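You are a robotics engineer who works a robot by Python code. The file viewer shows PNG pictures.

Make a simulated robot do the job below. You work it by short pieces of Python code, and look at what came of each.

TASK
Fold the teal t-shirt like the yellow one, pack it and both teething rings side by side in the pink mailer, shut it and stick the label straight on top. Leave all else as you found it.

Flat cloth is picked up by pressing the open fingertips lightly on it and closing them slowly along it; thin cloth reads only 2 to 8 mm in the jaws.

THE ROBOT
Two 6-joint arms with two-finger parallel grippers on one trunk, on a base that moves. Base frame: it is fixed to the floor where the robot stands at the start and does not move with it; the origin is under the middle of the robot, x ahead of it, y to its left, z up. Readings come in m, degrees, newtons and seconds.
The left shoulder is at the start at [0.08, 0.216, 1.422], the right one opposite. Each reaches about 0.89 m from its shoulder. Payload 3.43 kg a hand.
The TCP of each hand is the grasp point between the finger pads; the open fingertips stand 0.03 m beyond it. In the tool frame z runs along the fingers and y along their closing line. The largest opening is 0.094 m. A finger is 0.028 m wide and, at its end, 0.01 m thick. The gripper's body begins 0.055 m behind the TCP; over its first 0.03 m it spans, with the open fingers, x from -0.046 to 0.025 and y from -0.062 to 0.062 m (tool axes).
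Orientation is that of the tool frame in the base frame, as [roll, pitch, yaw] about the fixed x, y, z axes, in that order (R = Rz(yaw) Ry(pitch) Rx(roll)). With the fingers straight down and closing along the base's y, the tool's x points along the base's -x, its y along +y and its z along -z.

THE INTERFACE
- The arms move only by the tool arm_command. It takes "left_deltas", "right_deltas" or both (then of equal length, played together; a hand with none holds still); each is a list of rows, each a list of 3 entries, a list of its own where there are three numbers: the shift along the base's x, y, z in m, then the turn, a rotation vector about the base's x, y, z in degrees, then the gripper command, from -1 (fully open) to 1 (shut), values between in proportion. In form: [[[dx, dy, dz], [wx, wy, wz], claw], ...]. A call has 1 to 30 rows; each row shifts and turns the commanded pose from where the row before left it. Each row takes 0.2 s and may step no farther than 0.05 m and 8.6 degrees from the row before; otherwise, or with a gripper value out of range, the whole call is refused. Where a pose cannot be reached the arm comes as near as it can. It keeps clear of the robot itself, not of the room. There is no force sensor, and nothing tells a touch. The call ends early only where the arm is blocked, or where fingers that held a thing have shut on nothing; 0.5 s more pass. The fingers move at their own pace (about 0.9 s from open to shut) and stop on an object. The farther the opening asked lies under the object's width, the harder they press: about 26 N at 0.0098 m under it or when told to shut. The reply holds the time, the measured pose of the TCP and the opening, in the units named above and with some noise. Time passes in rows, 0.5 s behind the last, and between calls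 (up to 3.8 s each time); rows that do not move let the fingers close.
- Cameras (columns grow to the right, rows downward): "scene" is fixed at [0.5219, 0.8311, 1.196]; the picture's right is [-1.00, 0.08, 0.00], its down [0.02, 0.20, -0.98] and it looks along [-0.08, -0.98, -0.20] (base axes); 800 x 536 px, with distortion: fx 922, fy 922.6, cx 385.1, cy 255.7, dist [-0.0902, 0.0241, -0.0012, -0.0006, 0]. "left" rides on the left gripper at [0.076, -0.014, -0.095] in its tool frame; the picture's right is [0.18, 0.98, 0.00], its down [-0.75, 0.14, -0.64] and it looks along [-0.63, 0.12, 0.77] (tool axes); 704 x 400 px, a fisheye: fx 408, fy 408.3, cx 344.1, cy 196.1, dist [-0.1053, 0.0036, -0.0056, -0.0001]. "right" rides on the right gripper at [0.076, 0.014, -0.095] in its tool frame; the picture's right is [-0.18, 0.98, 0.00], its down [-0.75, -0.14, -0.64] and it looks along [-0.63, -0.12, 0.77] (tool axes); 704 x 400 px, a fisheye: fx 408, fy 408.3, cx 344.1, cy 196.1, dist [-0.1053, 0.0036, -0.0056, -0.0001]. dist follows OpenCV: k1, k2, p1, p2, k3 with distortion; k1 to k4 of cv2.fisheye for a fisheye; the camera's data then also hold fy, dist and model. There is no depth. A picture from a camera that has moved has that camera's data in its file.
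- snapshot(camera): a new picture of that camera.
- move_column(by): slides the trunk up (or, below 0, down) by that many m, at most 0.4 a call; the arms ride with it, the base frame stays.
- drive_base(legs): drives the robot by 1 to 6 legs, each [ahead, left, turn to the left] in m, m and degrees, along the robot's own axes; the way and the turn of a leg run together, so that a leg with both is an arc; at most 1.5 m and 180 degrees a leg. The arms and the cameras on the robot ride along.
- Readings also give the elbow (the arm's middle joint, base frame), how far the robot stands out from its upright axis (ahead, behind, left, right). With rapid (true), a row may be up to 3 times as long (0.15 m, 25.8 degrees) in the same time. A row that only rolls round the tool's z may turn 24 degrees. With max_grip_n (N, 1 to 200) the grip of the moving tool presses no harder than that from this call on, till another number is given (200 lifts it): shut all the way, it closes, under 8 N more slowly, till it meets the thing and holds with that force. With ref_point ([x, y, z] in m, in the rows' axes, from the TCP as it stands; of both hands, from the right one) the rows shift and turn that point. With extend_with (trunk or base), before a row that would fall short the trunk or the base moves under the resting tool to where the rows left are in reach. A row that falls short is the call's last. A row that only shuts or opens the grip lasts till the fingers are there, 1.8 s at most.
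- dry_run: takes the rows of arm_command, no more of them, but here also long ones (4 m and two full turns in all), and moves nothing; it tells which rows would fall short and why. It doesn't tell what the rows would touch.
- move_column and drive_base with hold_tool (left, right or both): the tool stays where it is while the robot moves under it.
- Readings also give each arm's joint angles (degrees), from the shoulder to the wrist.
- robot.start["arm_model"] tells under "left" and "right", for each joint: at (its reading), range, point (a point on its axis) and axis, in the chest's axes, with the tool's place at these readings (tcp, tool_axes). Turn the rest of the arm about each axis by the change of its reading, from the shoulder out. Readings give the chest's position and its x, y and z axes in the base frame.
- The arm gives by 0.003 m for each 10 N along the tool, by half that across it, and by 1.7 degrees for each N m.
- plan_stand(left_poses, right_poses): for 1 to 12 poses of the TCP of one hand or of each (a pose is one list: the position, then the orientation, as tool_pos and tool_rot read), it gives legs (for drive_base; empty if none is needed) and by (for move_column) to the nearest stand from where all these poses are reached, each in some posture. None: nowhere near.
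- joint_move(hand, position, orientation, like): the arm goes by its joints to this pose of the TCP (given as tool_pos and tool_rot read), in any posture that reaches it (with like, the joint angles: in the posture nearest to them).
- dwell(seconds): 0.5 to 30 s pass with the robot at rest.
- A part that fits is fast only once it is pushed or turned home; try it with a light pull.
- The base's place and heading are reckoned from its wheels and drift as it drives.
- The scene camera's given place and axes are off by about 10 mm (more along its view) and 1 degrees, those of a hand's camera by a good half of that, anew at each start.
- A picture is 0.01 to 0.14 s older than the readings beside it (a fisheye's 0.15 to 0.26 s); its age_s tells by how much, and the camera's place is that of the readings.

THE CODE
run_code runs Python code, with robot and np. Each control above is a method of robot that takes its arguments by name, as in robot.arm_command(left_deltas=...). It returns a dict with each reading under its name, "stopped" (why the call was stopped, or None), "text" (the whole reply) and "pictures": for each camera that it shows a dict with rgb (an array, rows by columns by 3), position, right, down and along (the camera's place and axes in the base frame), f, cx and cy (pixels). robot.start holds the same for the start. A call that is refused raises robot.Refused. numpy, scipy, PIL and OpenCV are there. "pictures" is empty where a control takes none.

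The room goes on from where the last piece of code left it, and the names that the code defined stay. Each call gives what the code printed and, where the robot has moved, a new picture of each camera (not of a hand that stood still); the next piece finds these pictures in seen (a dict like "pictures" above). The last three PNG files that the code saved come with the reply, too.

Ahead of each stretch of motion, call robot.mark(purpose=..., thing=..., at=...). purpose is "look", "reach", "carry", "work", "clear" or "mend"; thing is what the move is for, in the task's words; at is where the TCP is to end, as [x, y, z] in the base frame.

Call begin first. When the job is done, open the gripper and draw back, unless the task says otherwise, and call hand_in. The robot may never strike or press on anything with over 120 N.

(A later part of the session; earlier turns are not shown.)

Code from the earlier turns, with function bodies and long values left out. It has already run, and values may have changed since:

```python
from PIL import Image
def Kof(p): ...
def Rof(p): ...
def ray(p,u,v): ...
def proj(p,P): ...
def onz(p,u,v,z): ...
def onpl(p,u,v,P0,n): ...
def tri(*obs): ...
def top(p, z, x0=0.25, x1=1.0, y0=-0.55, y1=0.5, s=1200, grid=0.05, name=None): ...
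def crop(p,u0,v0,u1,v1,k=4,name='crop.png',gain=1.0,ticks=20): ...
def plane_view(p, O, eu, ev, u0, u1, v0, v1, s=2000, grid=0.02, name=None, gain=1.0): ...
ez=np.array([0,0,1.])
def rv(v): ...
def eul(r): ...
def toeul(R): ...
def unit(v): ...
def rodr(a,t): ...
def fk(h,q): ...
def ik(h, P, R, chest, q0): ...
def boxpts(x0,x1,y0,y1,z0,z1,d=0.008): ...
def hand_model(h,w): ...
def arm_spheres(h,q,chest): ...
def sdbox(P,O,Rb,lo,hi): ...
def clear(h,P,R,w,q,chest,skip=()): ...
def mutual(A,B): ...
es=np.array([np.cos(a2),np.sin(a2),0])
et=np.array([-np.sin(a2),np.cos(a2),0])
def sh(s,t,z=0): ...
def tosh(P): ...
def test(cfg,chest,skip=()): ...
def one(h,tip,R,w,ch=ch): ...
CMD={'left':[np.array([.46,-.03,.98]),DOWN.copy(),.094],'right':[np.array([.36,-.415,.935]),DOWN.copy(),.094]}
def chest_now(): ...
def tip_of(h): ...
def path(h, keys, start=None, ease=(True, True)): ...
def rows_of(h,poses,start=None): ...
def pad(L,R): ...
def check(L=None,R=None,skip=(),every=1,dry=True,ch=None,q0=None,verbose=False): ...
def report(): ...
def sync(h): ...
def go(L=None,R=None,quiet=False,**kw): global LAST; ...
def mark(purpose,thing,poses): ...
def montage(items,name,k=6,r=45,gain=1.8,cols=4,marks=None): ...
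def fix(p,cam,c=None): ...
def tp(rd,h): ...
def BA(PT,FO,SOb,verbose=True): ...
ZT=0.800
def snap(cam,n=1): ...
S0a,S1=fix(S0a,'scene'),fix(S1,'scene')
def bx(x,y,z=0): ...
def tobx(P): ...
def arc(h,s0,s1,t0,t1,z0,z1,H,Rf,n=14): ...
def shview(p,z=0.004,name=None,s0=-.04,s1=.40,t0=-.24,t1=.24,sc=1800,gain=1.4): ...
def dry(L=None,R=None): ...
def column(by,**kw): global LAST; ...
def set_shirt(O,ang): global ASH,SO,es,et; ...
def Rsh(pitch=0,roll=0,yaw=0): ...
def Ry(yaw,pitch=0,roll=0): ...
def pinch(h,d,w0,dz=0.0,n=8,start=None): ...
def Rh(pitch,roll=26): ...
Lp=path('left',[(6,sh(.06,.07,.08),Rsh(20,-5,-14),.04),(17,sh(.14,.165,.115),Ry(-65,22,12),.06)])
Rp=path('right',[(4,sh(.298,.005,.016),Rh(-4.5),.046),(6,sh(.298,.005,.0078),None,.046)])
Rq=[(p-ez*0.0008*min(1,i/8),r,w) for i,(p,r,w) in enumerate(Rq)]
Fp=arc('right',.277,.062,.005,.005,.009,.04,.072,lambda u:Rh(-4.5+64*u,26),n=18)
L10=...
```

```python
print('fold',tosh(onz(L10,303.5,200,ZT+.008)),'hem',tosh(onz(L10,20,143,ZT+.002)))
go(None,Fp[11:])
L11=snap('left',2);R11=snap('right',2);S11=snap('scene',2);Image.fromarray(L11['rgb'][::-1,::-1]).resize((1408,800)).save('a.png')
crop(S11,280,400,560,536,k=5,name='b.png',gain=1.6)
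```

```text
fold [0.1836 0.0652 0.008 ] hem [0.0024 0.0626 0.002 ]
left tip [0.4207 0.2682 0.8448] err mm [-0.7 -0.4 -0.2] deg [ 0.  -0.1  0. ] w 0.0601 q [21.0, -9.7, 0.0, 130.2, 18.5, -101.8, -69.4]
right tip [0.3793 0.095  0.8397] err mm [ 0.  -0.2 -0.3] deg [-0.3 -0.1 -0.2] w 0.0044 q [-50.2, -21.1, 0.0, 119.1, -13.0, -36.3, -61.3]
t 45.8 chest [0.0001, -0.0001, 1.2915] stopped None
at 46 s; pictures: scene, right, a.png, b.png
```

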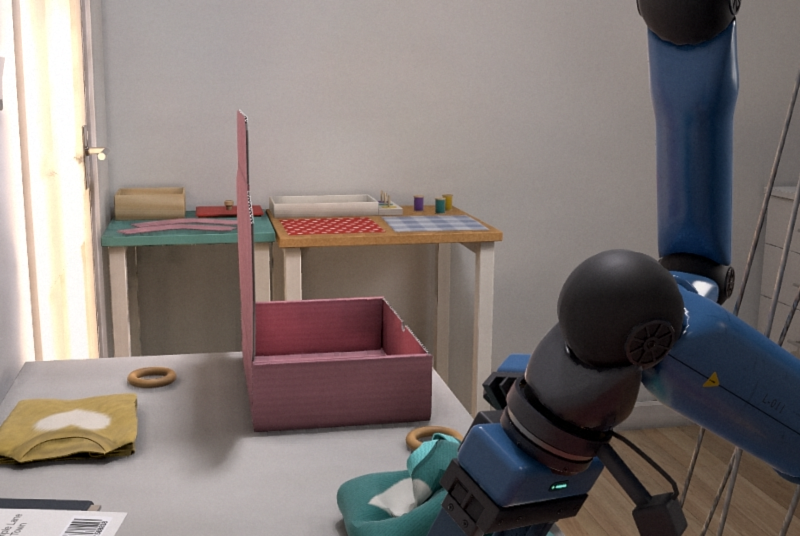

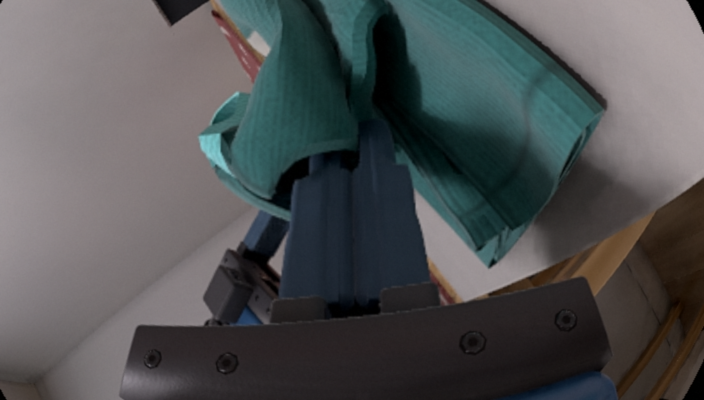

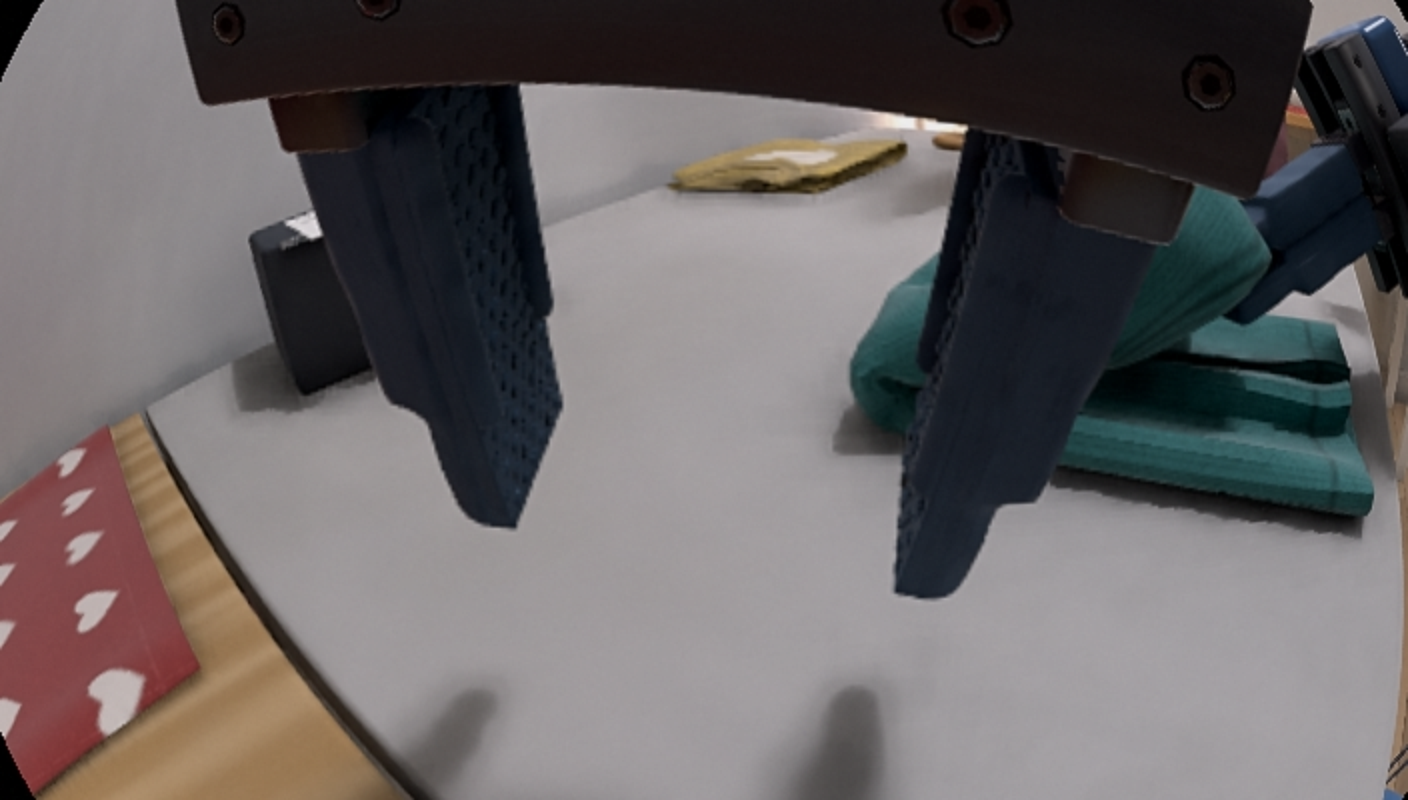

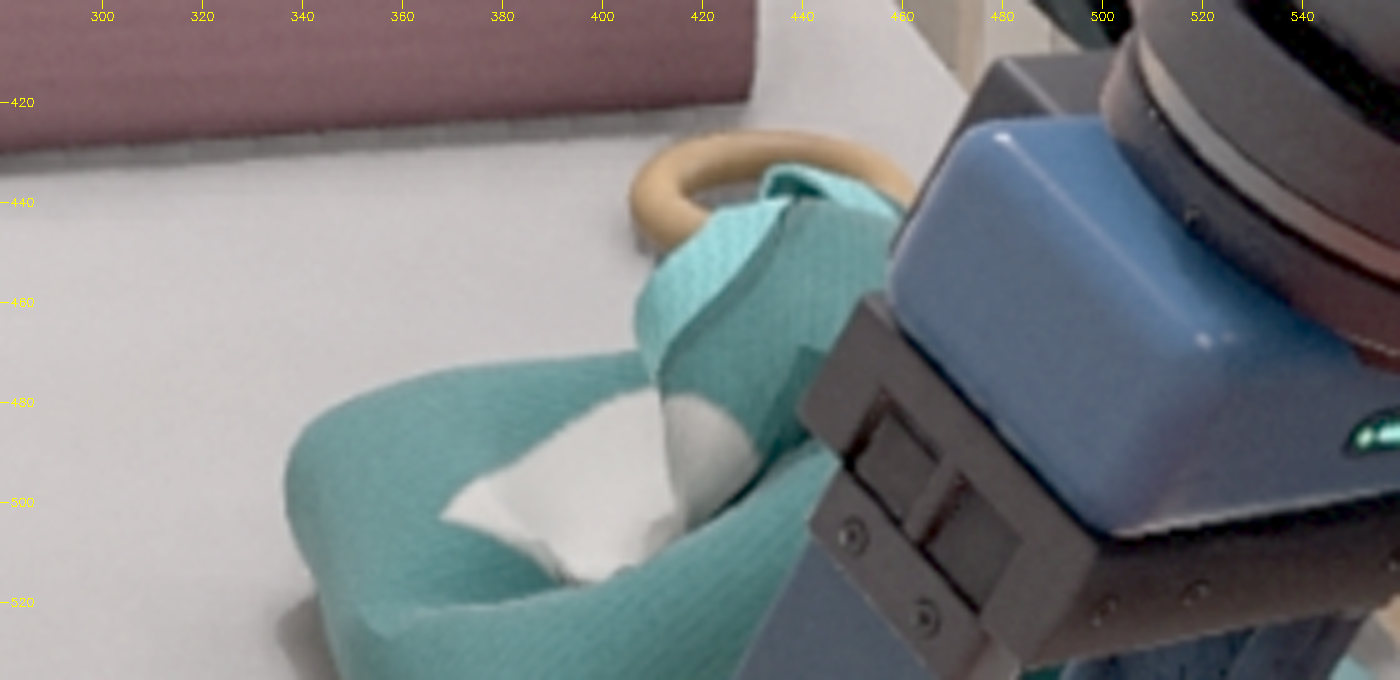

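```python
print('fold',tosh(onz(L11,278.5,212.5,ZT+.015)),tosh(onz(S11,337,495,ZT+.018)),tosh(tri((L11,262,255),(S11,355,479))[0]))
t0=tip_of('right')
Rp=path('right',[(2,t0+.003*ez,Rh(59,26),.016),(4,t0+.007*ez-.003*es,Rh(56,26),.032),(7,t0+.012*ez-.035*es,Rh(42,24),.036),(11,t0+.03*ez-.08*es,Rh(24,20),.04)])
check(None,Rp,dry=False,every=2);dry(None,Rp)
```

```text
fold [0.1698 0.0572 0.015 ] [ 0.1661 -0.0613  0.018 ] [0.1703 0.015  0.0475]
right max step 0.014 m 5.6 deg 11 rows
{'left': {'err': (0.0, 10), 'mar': (13, 0), 'clr': (0.1, 'table', 0)}, 'right': {'err': (0.0, 10), 'mar': (12, 10), 'clr': (0.025, 'table', 0)}} mutual (0.129, 0) end q {'left': [21.0, -10.0, 0.0, 130.0, 19.0, -102.0, -69.0], 'right': [-52.0, -12.0, 0.0, 135.0, 1.0, -92.0, -54.0]}
DRY: every row is in reach
at 46 s; pictures: scene
```

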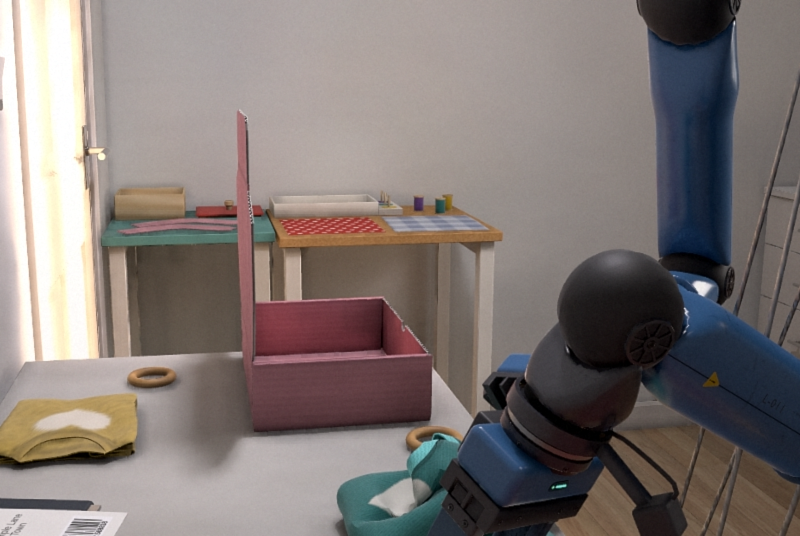

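```python
mark('clear','teal t-shirt',Rp);go(None,Rp)
L12=snap('left',2);R12=snap('right',2);S12=snap('scene',2);Image.fromarray(L12['rgb'][::-1,::-1]).resize((1408,800)).save('a.png')
crop(S12,280,400,560,536,k=5,name='b.png',gain=1.6)
```

```text
left tip [0.4206 0.2681 0.8448] err mm [-0.8 -0.5 -0.2] deg [ 0.  -0.1  0. ] w 0.0601 q [21.0, -9.7, 0.0, 130.2, 18.5, -101.8, -69.4]
right tip [0.3007 0.0777 0.8697] err mm [-0.5 -0.3 -0.3] deg [-0.4 -0.2  0.1] w 0.0401 q [-52.7, -12.0, 0.0, 135.1, 0.5, -92.4, -53.9]
t 48.8 chest [-0.0, -0.0001, 1.2915] stopped None
at 49 s; pictures: scene, right, a.png, b.png
```

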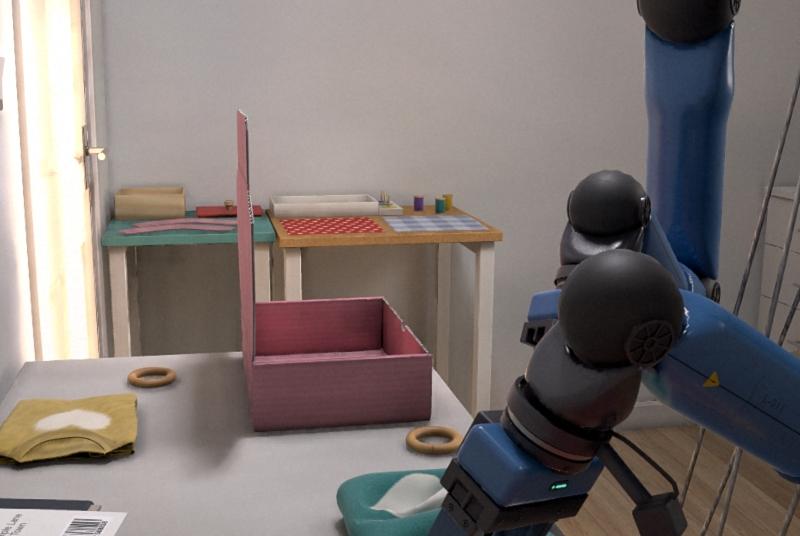

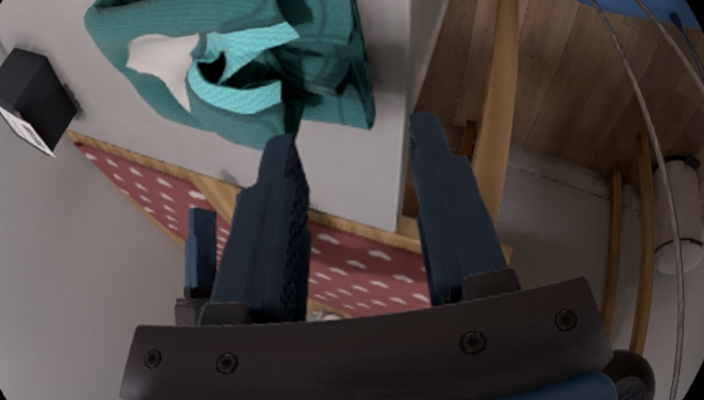

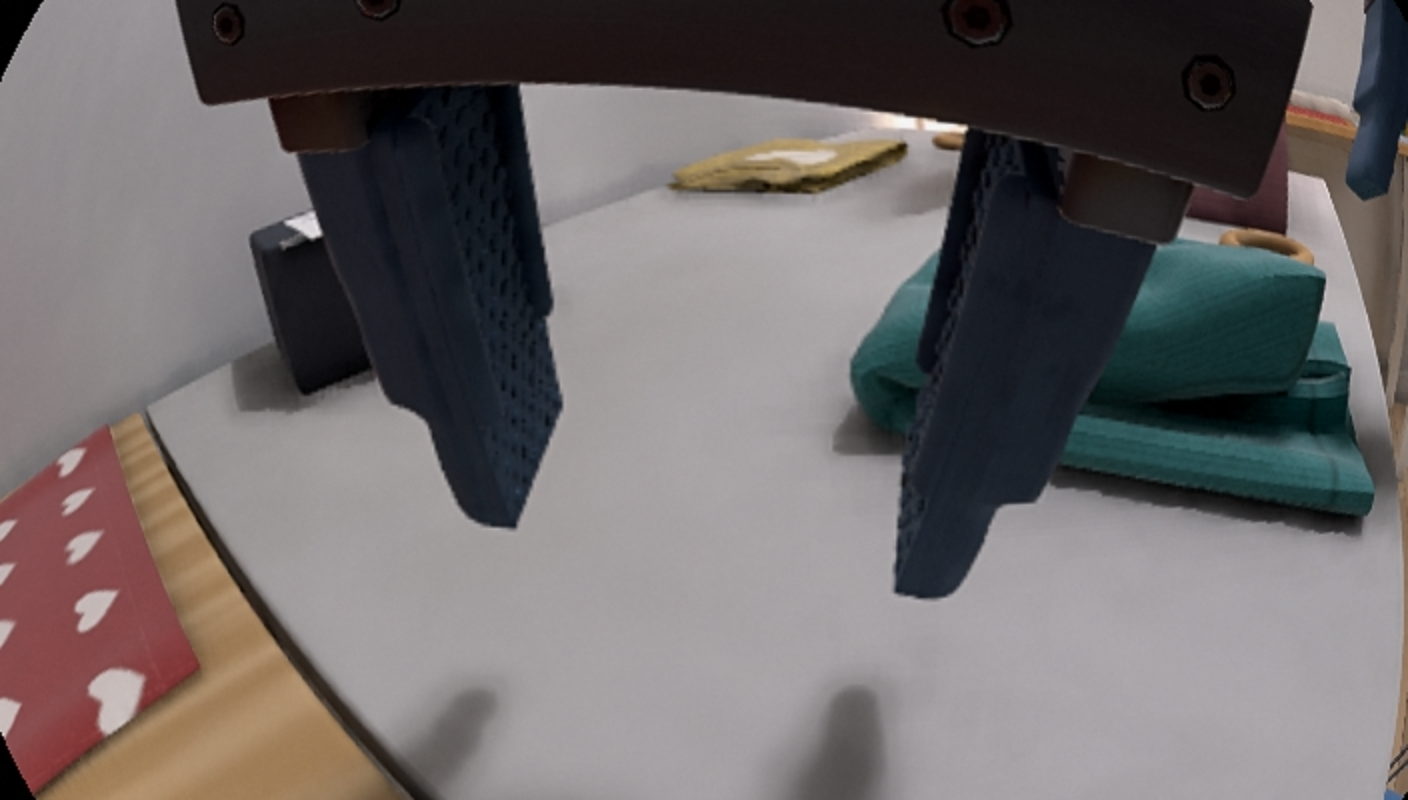

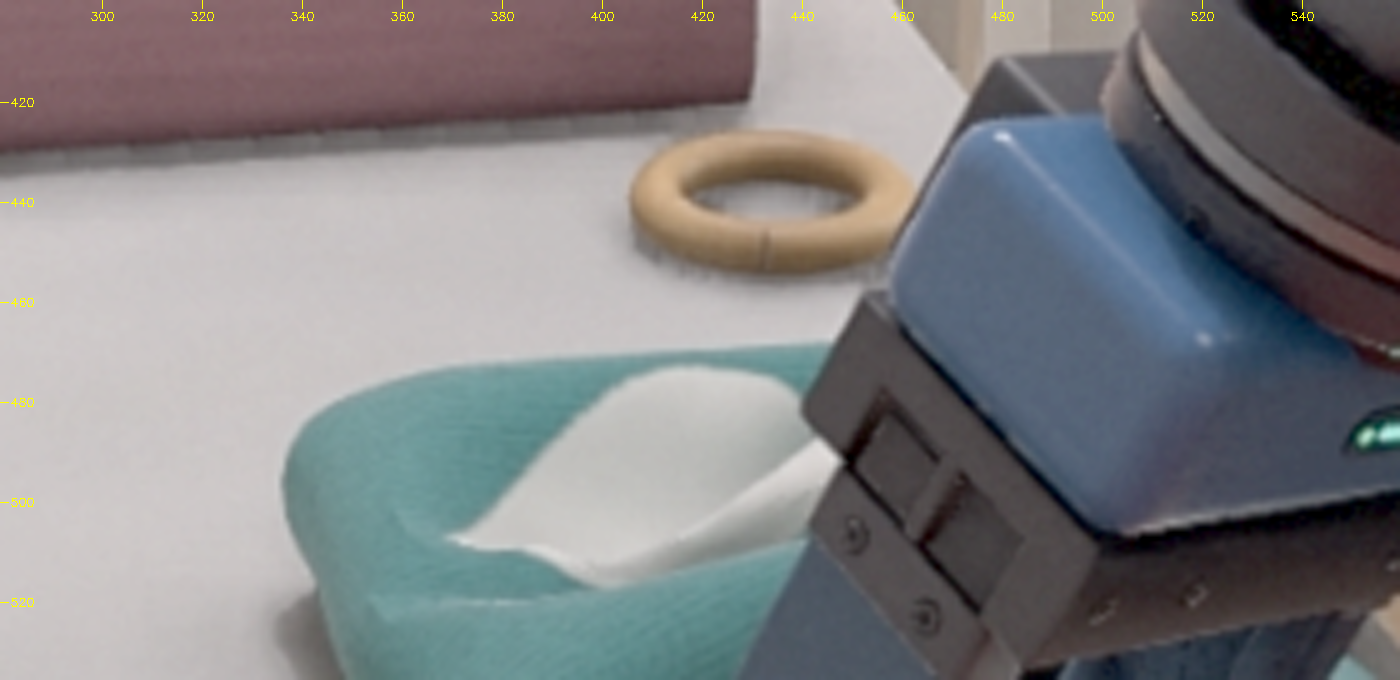

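```python
R12=snap('right',4)
i=crop(R12,60,0,420,190,k=4,name=None,gain=1.6);Image.fromarray(i).save('a.png')
shview(R12,z=.03,name='b.png',sc=3500,s0=-.04,s1=.22,t0=-.1,t1=.12,gain=1.6)
print('left shoulder',tosh(tri((L12,42,262),(R12,270,163))[0]),tosh(tri((L12,42,262),(R12,283,135))[0]))
for uv in((150,36),(128,62),(190,112),(298,35),(280,85),(213,68),(88,15)):
    print(uv,[tosh(onz(R12,*uv,ZT+z))[:2] for z in(.02,.03,.04)])
print('heart tip',tosh(tri((S12,369,507),(R12,126,64))[0]))
print('right fold top',[tosh(onpl(S12,*uv,sh(0,-.05),et)) for uv in((370,473),(410,470),(445,468))])
print('left roll top',[tosh(onpl(L12,*uv,sh(0,.04),et)) for uv in((115,280),(70,272),(42,262))],[tosh(onpl(L12,*uv,sh(0,.06),et)) for uv in((140,198),(90,200),(58,203))])
```

```text
left shoulder [0.0316 0.0397 0.0608] [0.0257 0.0239 0.0547]
(150, 36) [array([ 0.1321, -0.0096]), array([ 0.1166, -0.018 ]), array([ 0.1012, -0.0263])]
(128, 62) [array([0.1754, 0.0138]), array([0.1565, 0.0036]), array([ 0.1376, -0.0066])]
(190, 112) [array([0.1396, 0.0674]), array([0.1235, 0.053 ]), array([0.1075, 0.0386])]
(298, 35) [array([ 0.0266, -0.0085]), array([ 0.0195, -0.0169]), array([ 0.0124, -0.0253])]
(280, 85) [array([0.0482, 0.0287]), array([0.0394, 0.0174]), array([0.0305, 0.006 ])]
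(213, 68) [array([0.0916, 0.0188]), array([0.0794, 0.0082]), array([ 0.0671, -0.0024])]
(88, 15) [array([ 0.1896, -0.0382]), array([ 0.1696, -0.0443]), array([ 0.1496, -0.0504])]
heart tip [0.1534 0.0013 0.0341]
right fold top [array([ 0.1378, -0.05  ,  0.0413]), array([ 0.0993, -0.05  ,  0.0392]), array([ 0.0647, -0.05  ,  0.0367])]
left roll top [array([0.0741, 0.04  , 0.0611]), array([0.0462, 0.04  , 0.0607]), array([0.0273, 0.04  , 0.0582])] [array([0.0847, 0.06  , 0.0206]), array([0.0558, 0.06  , 0.0265]), array([0.0366, 0.06  , 0.0313])]
at 49 s; pictures: a.png, b.png
```

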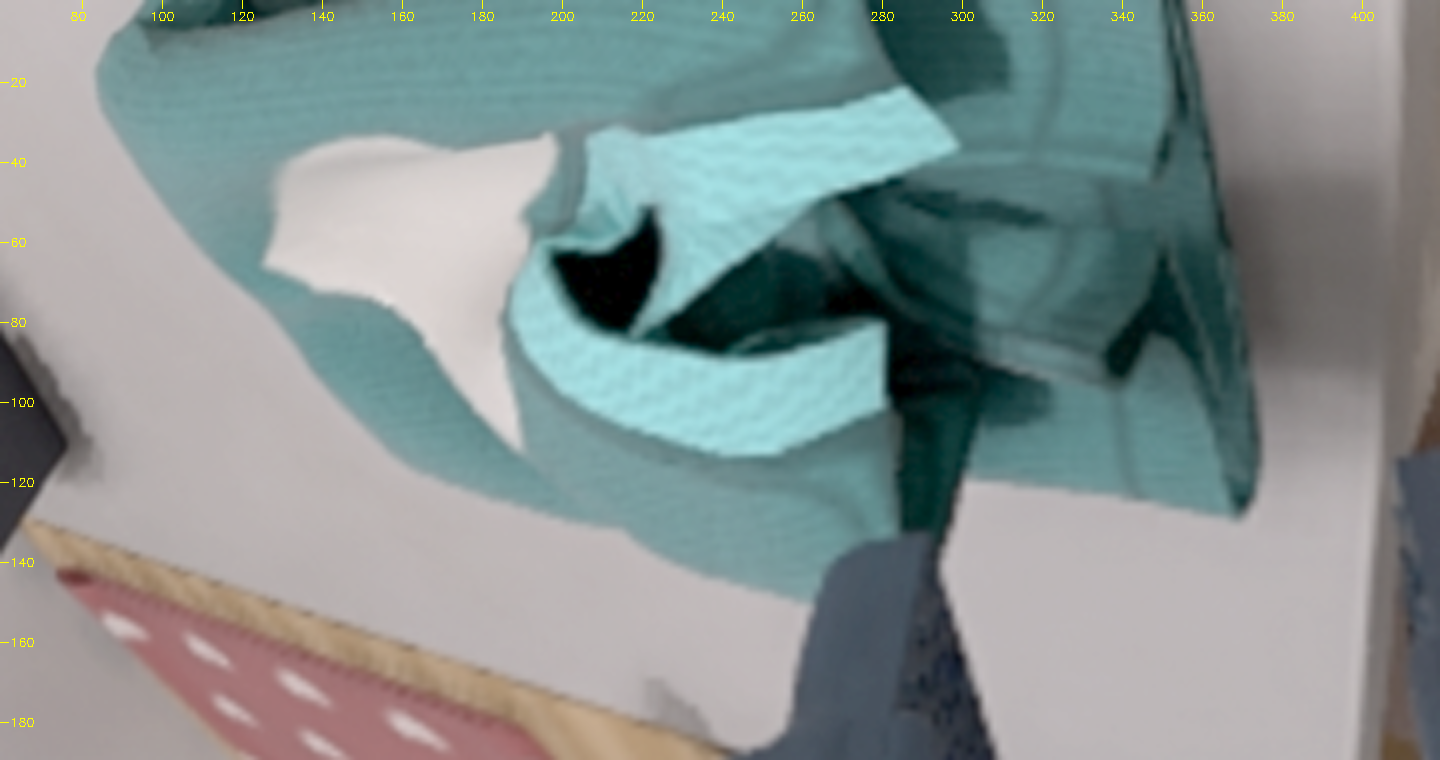

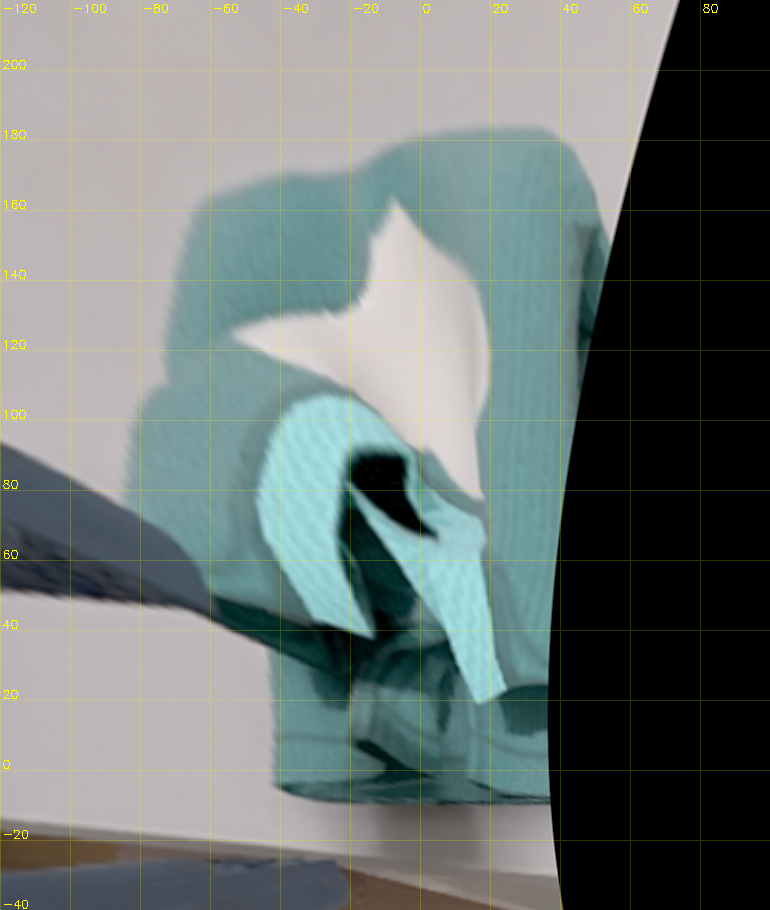

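```python
robot.mark(purpose='reach',thing='teal t-shirt',at=[float(x) for x in CMD['right'][0]+0.10*ez]);column(0.10)
Rp=path('right',[(12,sh(.005,0.0,.10),Rsh(14,8),.004)])
check(None,Rp,dry=False,every=2)
if dry(None,Rp):
    mark('reach','teal t-shirt',Rp);go(None,Rp)
    L13=snap('left',2);R13=snap('right',3);S13=snap('scene',2)
    Image.fromarray(L13['rgb'][::-1,::-1]).resize((1408,800),Image.LANCZOS).save('a.png')
    Image.fromarray(R13['rgb'][::-1,::-1]).resize((1408,800),Image.LANCZOS).save('b.png')
    crop(S13,310,400,590,536,k=5,name='c.png',gain=1.6)
```

```text
left tip [0.4207 0.2684 0.9445] err mm [0. 0. 0.] deg [0. 0. 0.] w 0.0601 q [21.1, -9.7, 0.0, 130.1, 18.5, -101.9, -69.5]
right tip [0.3009 0.0775 0.9696] err mm [0. 0. 0.] deg [0. 0. 0.] w 0.0401 q [-52.7, -12.0, 0.0, 135.1, 0.5, -92.5, -54.0]
t 50.6 chest [0.0002, 0.0, 1.3914] stopped None
right max step 0.008 m 10.7 deg 12 rows
{'left': {'err': (0.0, 11), 'mar': (13, 0), 'clr': (0.2, 'table', 0)}, 'right': {'err': (0.0, 11), 'mar': (12, 0), 'clr': (0.168, 'table', 11)}} mutual (0.118, 11) end q {'left': [21.0, -10.0, 0.0, 130.0, 19.0, -102.0, -69.0], 'right': [-52.0, -4.0, 0.0, 118.0, -3.0, -99.0, 40.0]}
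DRY: every row is in reach
Traceback (most recent call last):
  File "code44", line 5, in <module>
    mark('reach','teal t-shirt',Rp);go(None,Rp)
                                    ~~^^^^^^^^^
  File "code8", line 65, in go
    LAST=robot.arm_command(**a,**kw);PICS.append(LAST.get('pictures'))
Refused: row 4 steps farther than a row can; nothing moved
at 51 s; pictures: scene, right, left
```

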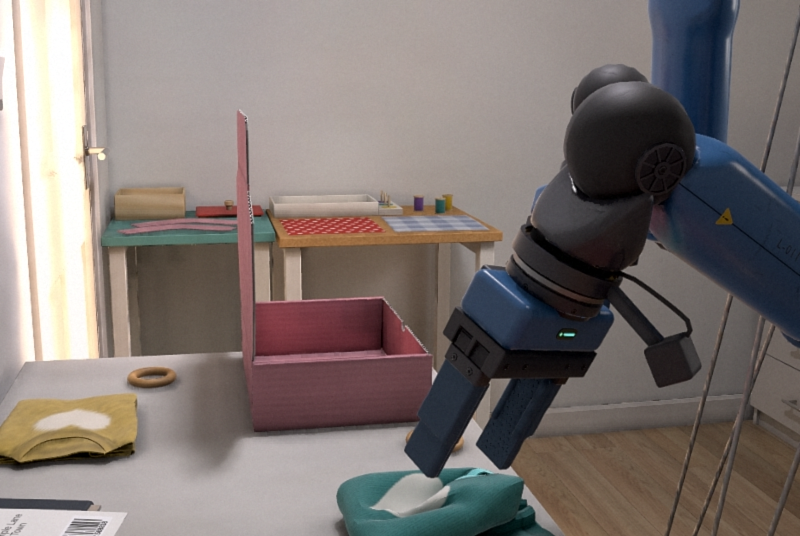

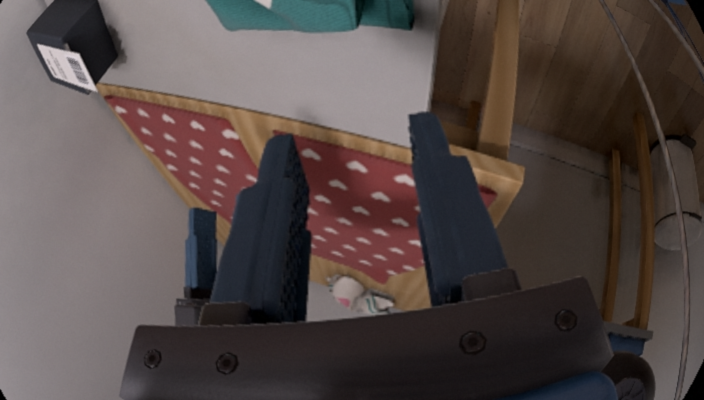

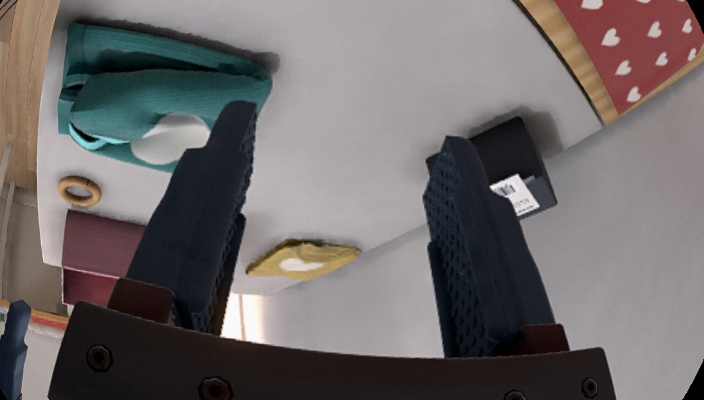

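```python
Rp=path('right',[(16,sh(.005,0.0,.10),Rsh(14,8),.012)])
check(None,Rp,dry=False,every=4)
if dry(None,Rp):
    mark('reach','teal t-shirt',Rp);go(None,Rp)
    L13=snap('left',3);R13=snap('right',3);S13=snap('scene',2)
    crop(L13,40,0,290,190,k=5,name='a.png',gain=1.6)
    crop(R13,150,0,550,260,k=3,name='b.png',gain=1.6)
    crop(S13,310,400,590,536,k=5,name='c.png',gain=1.6)
```

```text
right max step 0.006 m 8.0 deg 16 rows
{'left': {'err': (0.0, 15), 'mar': (13, 0), 'clr': (0.2, 'table', 0)}, 'right': {'err': (0.0, 15), 'mar': (12, 0), 'clr': (0.168, 'table', 15)}} mutual (0.118, 15) end q {'left': [21.0, -10.0, 0.0, 130.0, 19.0, -102.0, -69.0], 'right': [-52.0, -4.0, 0.0, 118.0, -3.0, -99.0, 40.0]}
DRY: every row is in reach
left tip [0.4209 0.2686 0.9452] err mm [0.1 0.1 0.7] deg [ 0.  -0.1  0. ] w 0.0601 q [21.1, -9.6, 0.0, 130.2, 18.6, -102.0, -69.4]
right tip [0.3245 0.0784 0.9003] err mm [-0.1  0.1  0.3] deg [ 0.2 -0.  -0.1] w 0.0122 q [-51.9, -3.7, 0.0, 118.3, -2.8, -98.7, 39.8]
t 54.1 chest [0.0001, 0.0, 1.3915] stopped None
at 54 s; pictures: scene, right, a.png, b.png, c.png
```

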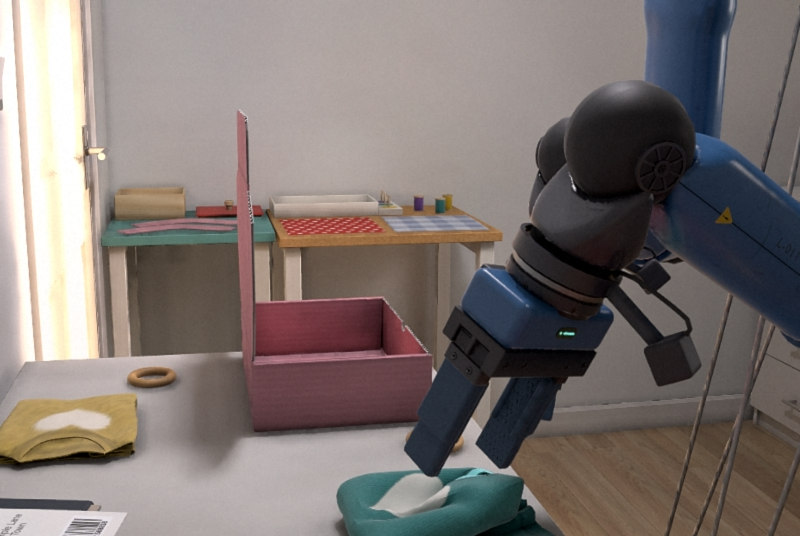

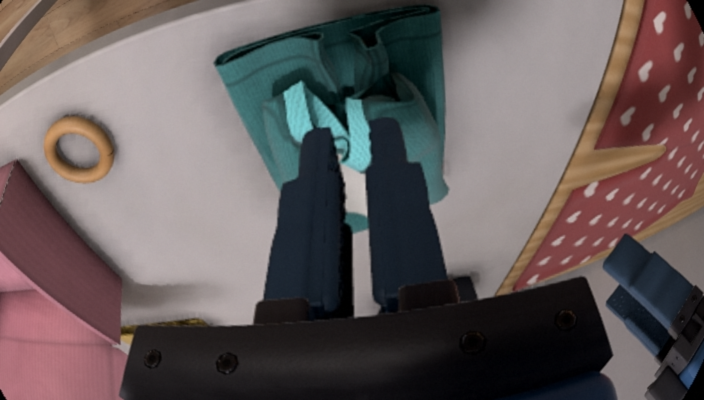

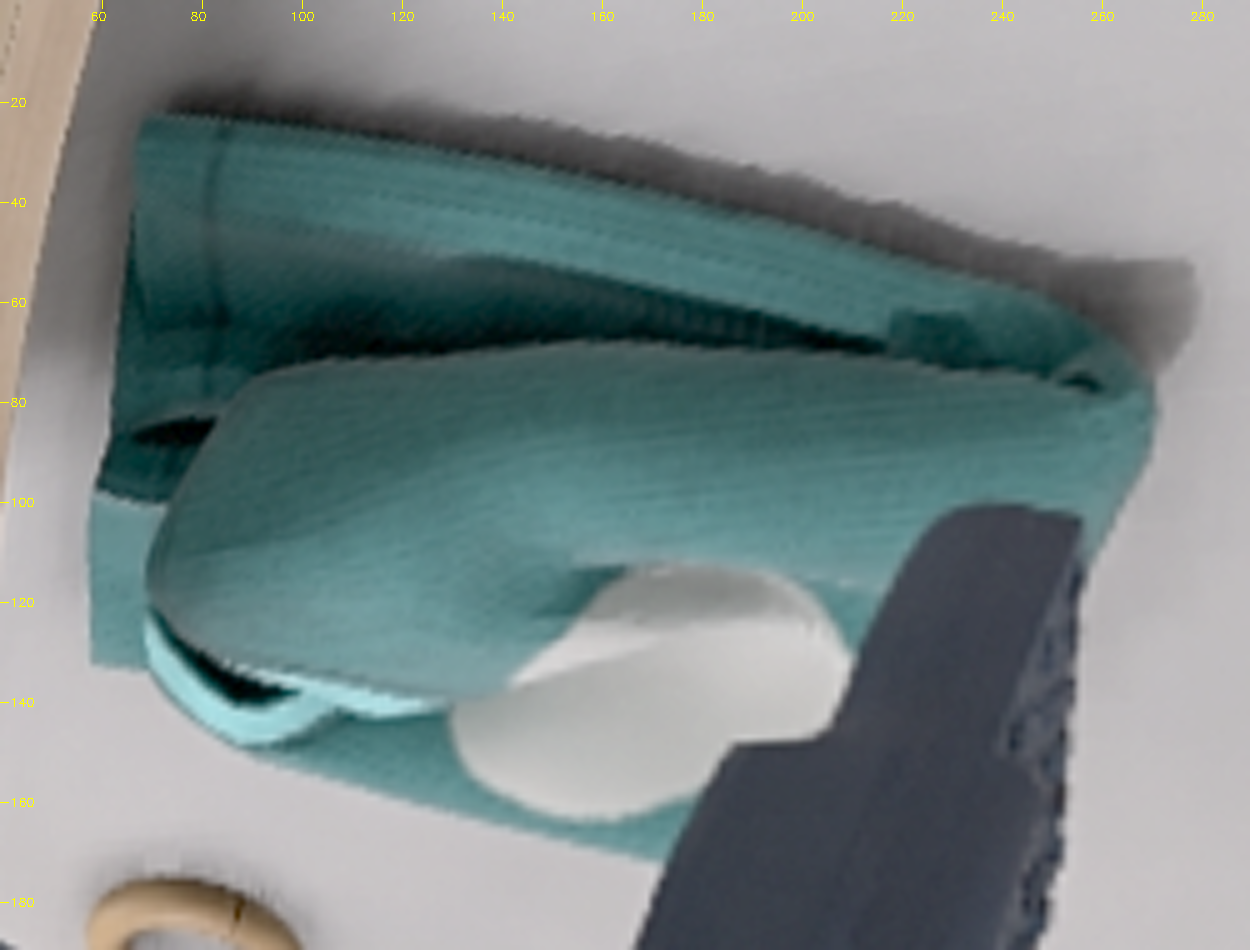

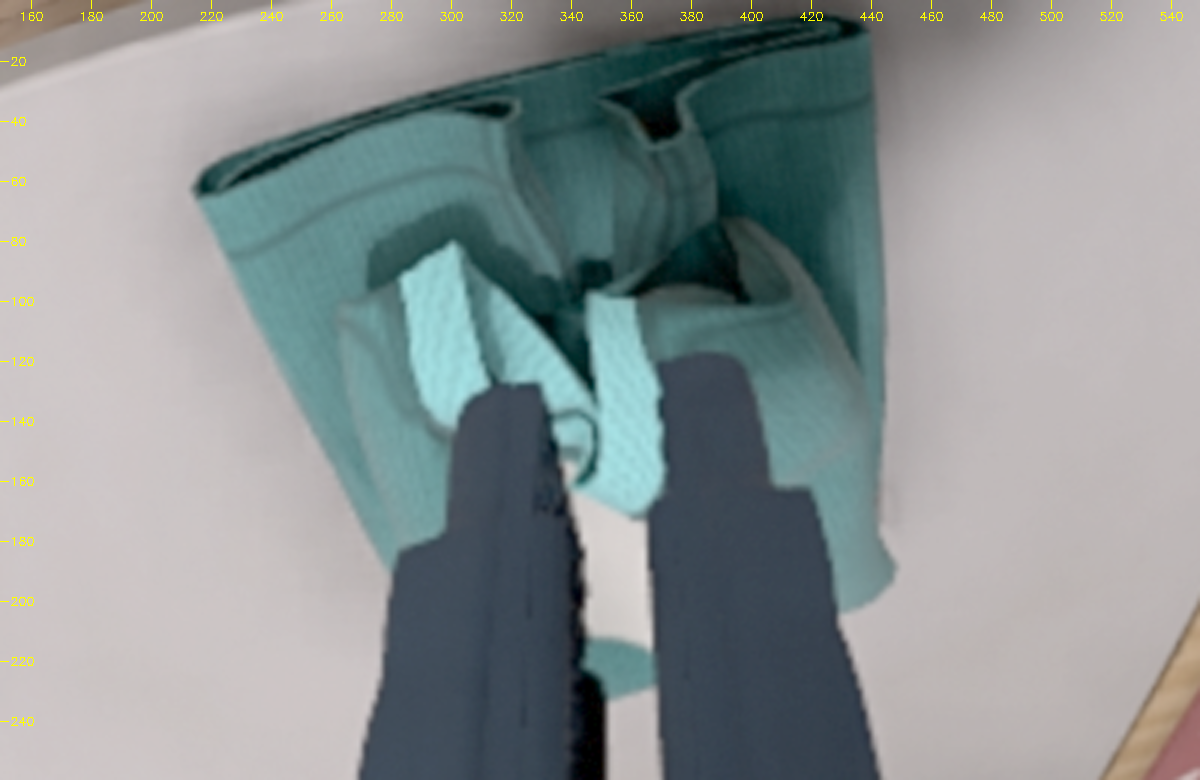

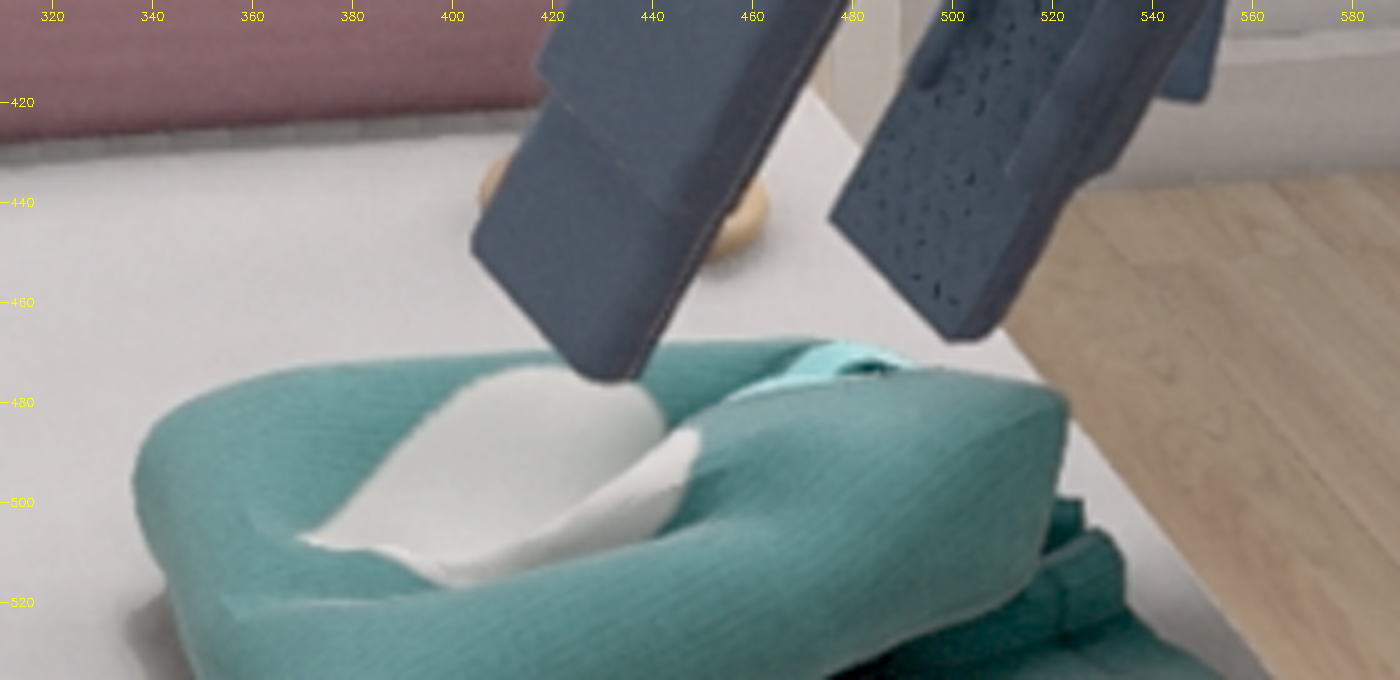

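```python
for n,a_,b_ in(('neck R',(301,80),(298,35)),('neck R outer',(284,92),(286,21)),('neck L',(346,97),(280,79)),('neck L outer',(361,99),(280,101)),('front collar',(362,171),(188,78)),('hem L',(439,8),(372,128))):
    X_,e=tri((R13,*a_),(R12,*b_));print(n,tosh(X_),e)
print('hem R',tosh(onz(R13,214,63,ZT+.005)),'hem L',tosh(onz(R13,439,8,ZT+.005)),tosh(onz(L13,68,24,ZT+.005)),tosh(onz(L13,58,132,ZT+.01)))
print('fold L',tosh(tri((R13,448,190),(L13,270,80))[0]))
print('ring1',tri((R13,80,149),(S0a,434.5,438),(L13,79,191)))
```

```text
neck R [ 0.0191 -0.0163  0.0286] [0.0012, 0.0012]
neck R outer [ 0.0208 -0.0263  0.0317] [0.0008, 0.0008]
neck L [0.0302 0.0038 0.0377] [0.0007, 0.0007]
neck L outer [0.0284 0.0107 0.0451] [0.001, 0.001]
front collar [0.0851 0.0028 0.0429] [0.0005, 0.0005]
hem L [0.0038 0.0681 0.0089] [0.0005, 0.0005]
hem R [ 0.004  -0.0617  0.005 ] hem L [0.0055 0.0694 0.005 ] [0.0016 0.0652 0.005 ] [ 0.0011 -0.0618  0.01  ]
fold L [0.1631 0.0683 0.0196]
ring1 (array([ 0.3834, -0.0958,  0.8065]), [0.0026, 0.0027, 0.0009])
at 54 s; pictures: none, as the robot has not moved
```

```python
Rp=path('right',[(4,sh(.04,-.007,.06),Rsh(10,8),.0),(8,sh(.043,-.007,.026),Rsh(8,8),.0),(9,sh(.043,-.007,.026),None,.0),(19,sh(.035,.003,.025),Rsh(8,6),.076),(21,sh(.034,.003,.025),None,.076)])
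check(None,Rp,dry=False,every=4)
if dry(None,Rp):
    mark('mend','teal t-shirt',Rp);go(None,Rp)
    L14=snap('left',3);R14=snap('right',3);S14=snap('scene',2)
    crop(L14,30,0,290,200,k=5,name='a.png',gain=1.6)
    crop(S14,310,400,590,536,k=5,name='c.png',gain=1.6)
```

```text
right max step 0.017 m 1.2 deg 21 rows
{'left': {'err': (0.0, 20), 'mar': (13, 0), 'clr': (0.2, 'table', 0)}, 'right': {'err': (0.0, 20), 'mar': (17, 0), 'clr': (0.098, 'table', 8)}} mutual (0.109, 16) end q {'left': [21.0, -10.0, 0.0, 130.0, 19.0, -102.0, -69.0], 'right': [-48.0, 2.0, 0.0, 100.0, 0.0, -91.0, 36.0]}
DRY: every row is in reach
left tip [0.4209 0.2685 0.9452] err mm [0.2 0.1 0.7] deg [0. 0. 0.] w 0.0601 q [21.1, -9.6, 0.0, 130.2, 18.6, -102.0, -69.4]
right tip [0.3525 0.0876 0.8255] err mm [0.2 0.2 0.5] deg [0.  0.1 0. ] w 0.0762 q [-47.9, 1.8, 0.0, 99.6, 0.2, -91.5, 36.0]
t 63.3 chest [0.0002, 0.0, 1.3914] stopped None
at 63 s; pictures: scene, right, a.png, c.png
```

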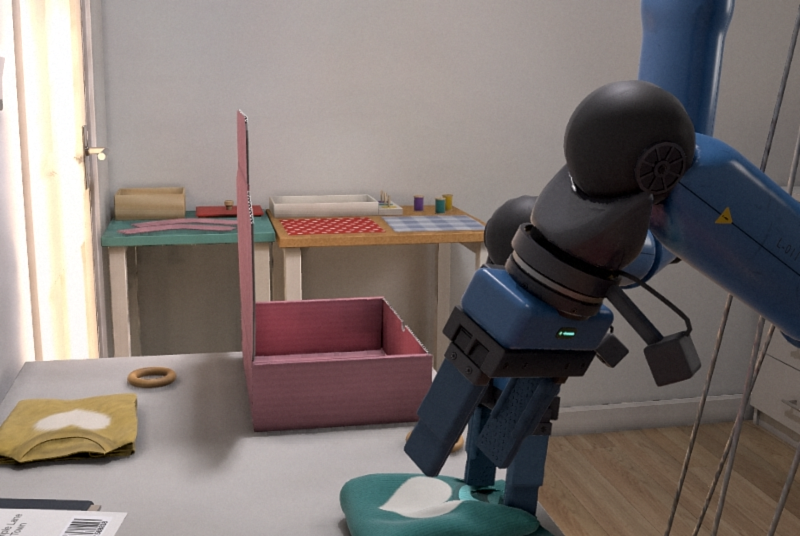

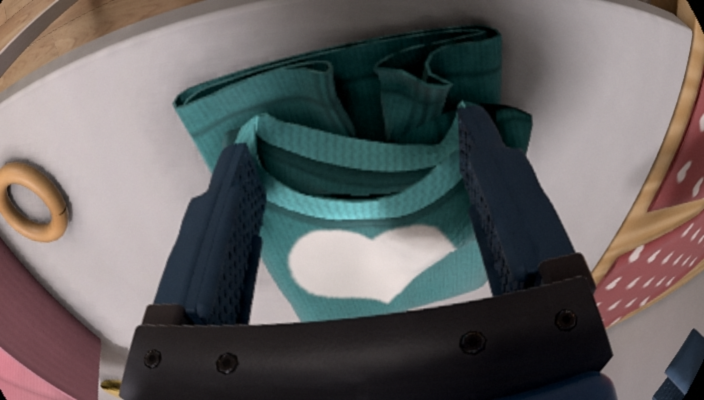

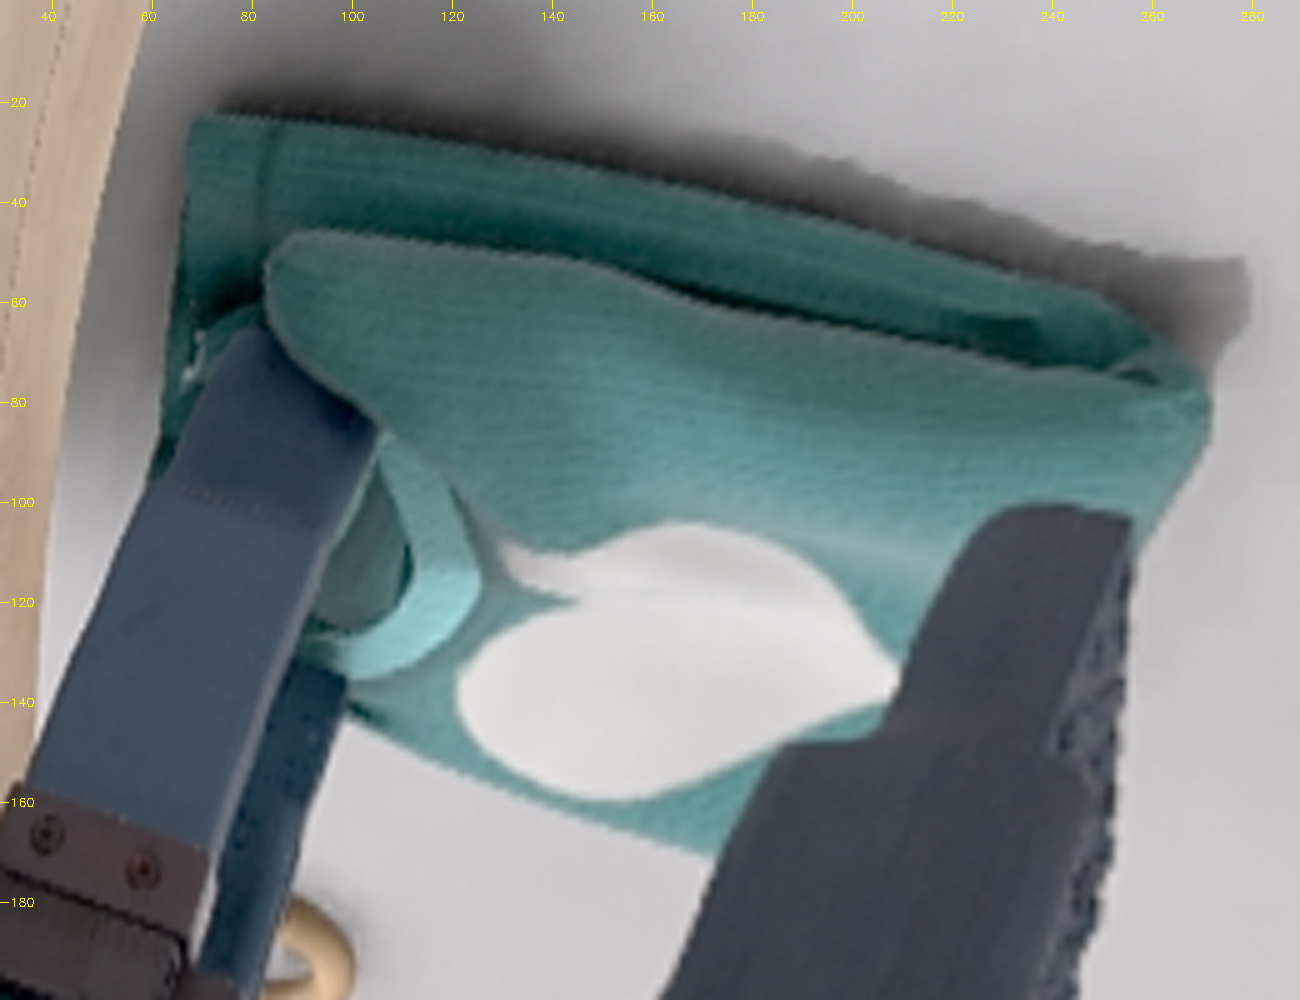

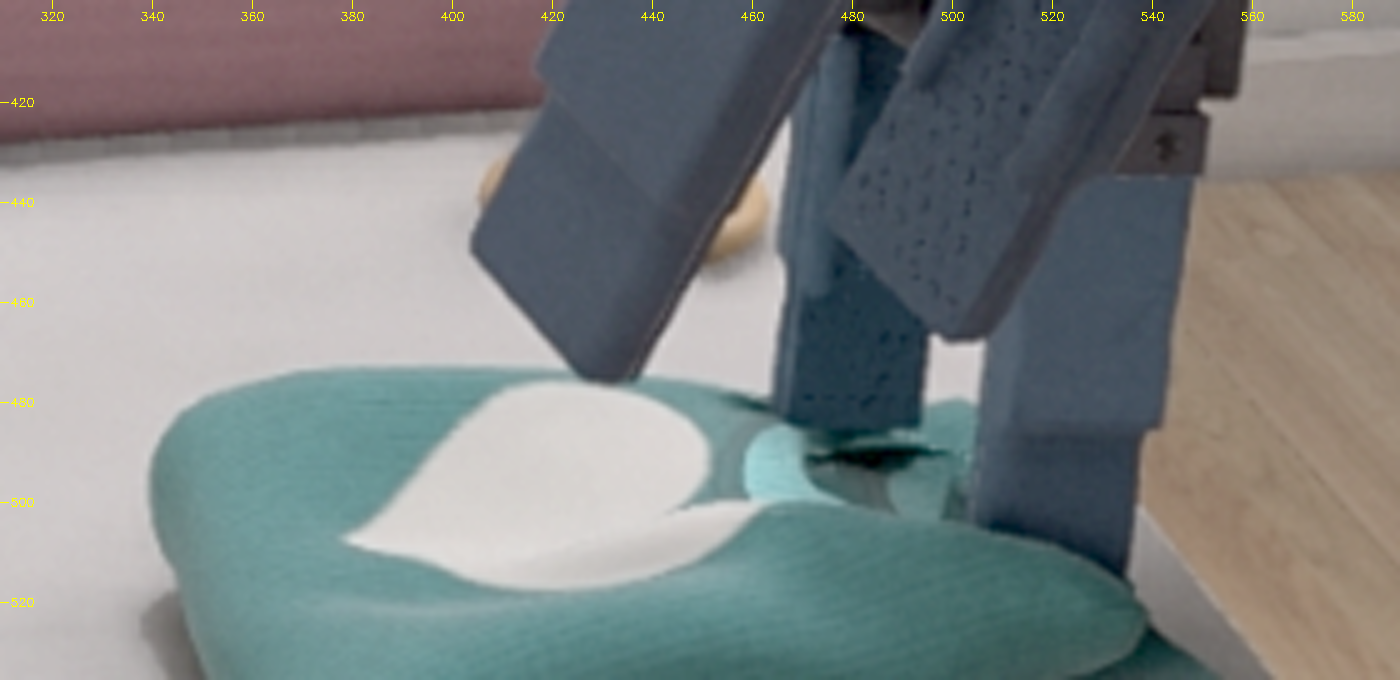

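```python
print('neck',tosh(onz(R14,259,115,ZT+.024)),tosh(onz(R14,461,103,ZT+.03)),'shoulder L',tosh(tri((R14,531,114),(L14,88,47))[0]))
Rp=path('right',[(2,sh(.031,.003,.0265),None,.076),(6,sh(.014,.003,.027),None,.076),(8,sh(.012,.003,.04),None,.074),(12,sh(.035,.003,.085),Rsh(8,3),.074)])
if dry(None,Rp):
    mark('work','teal t-shirt',Rp);go(None,Rp)
    L15=snap('left',3);R15=snap('right',3);S15=snap('scene',2)
    crop(L15,30,0,290,200,k=5,name='a.png',gain=1.6)
    crop(S15,310,400,590,536,k=5,name='c.png',gain=1.6)
```

```text
neck [ 0.009  -0.0257  0.024 ] [0.0179 0.0424 0.03  ] shoulder L [0.0283 0.0716 0.031 ]
DRY: every row is in reach
left tip [0.421  0.2685 0.9452] err mm [0.2 0.  0.7] deg [ 0.  -0.1  0. ] w 0.0601 q [21.1, -9.6, 0.0, 130.2, 18.6, -102.0, -69.4]
right tip [0.3531 0.0878 0.8856] err mm [-0.3  0.1  0.6] deg [ 0.2 -0.1  0. ] w 0.0735 q [-49.4, 4.5, 0.0, 107.5, -2.4, -103.6, 36.4]
t 66.1 chest [0.0001, 0.0, 1.3914] stopped None
at 66 s; pictures: scene, right, a.png, c.png
```

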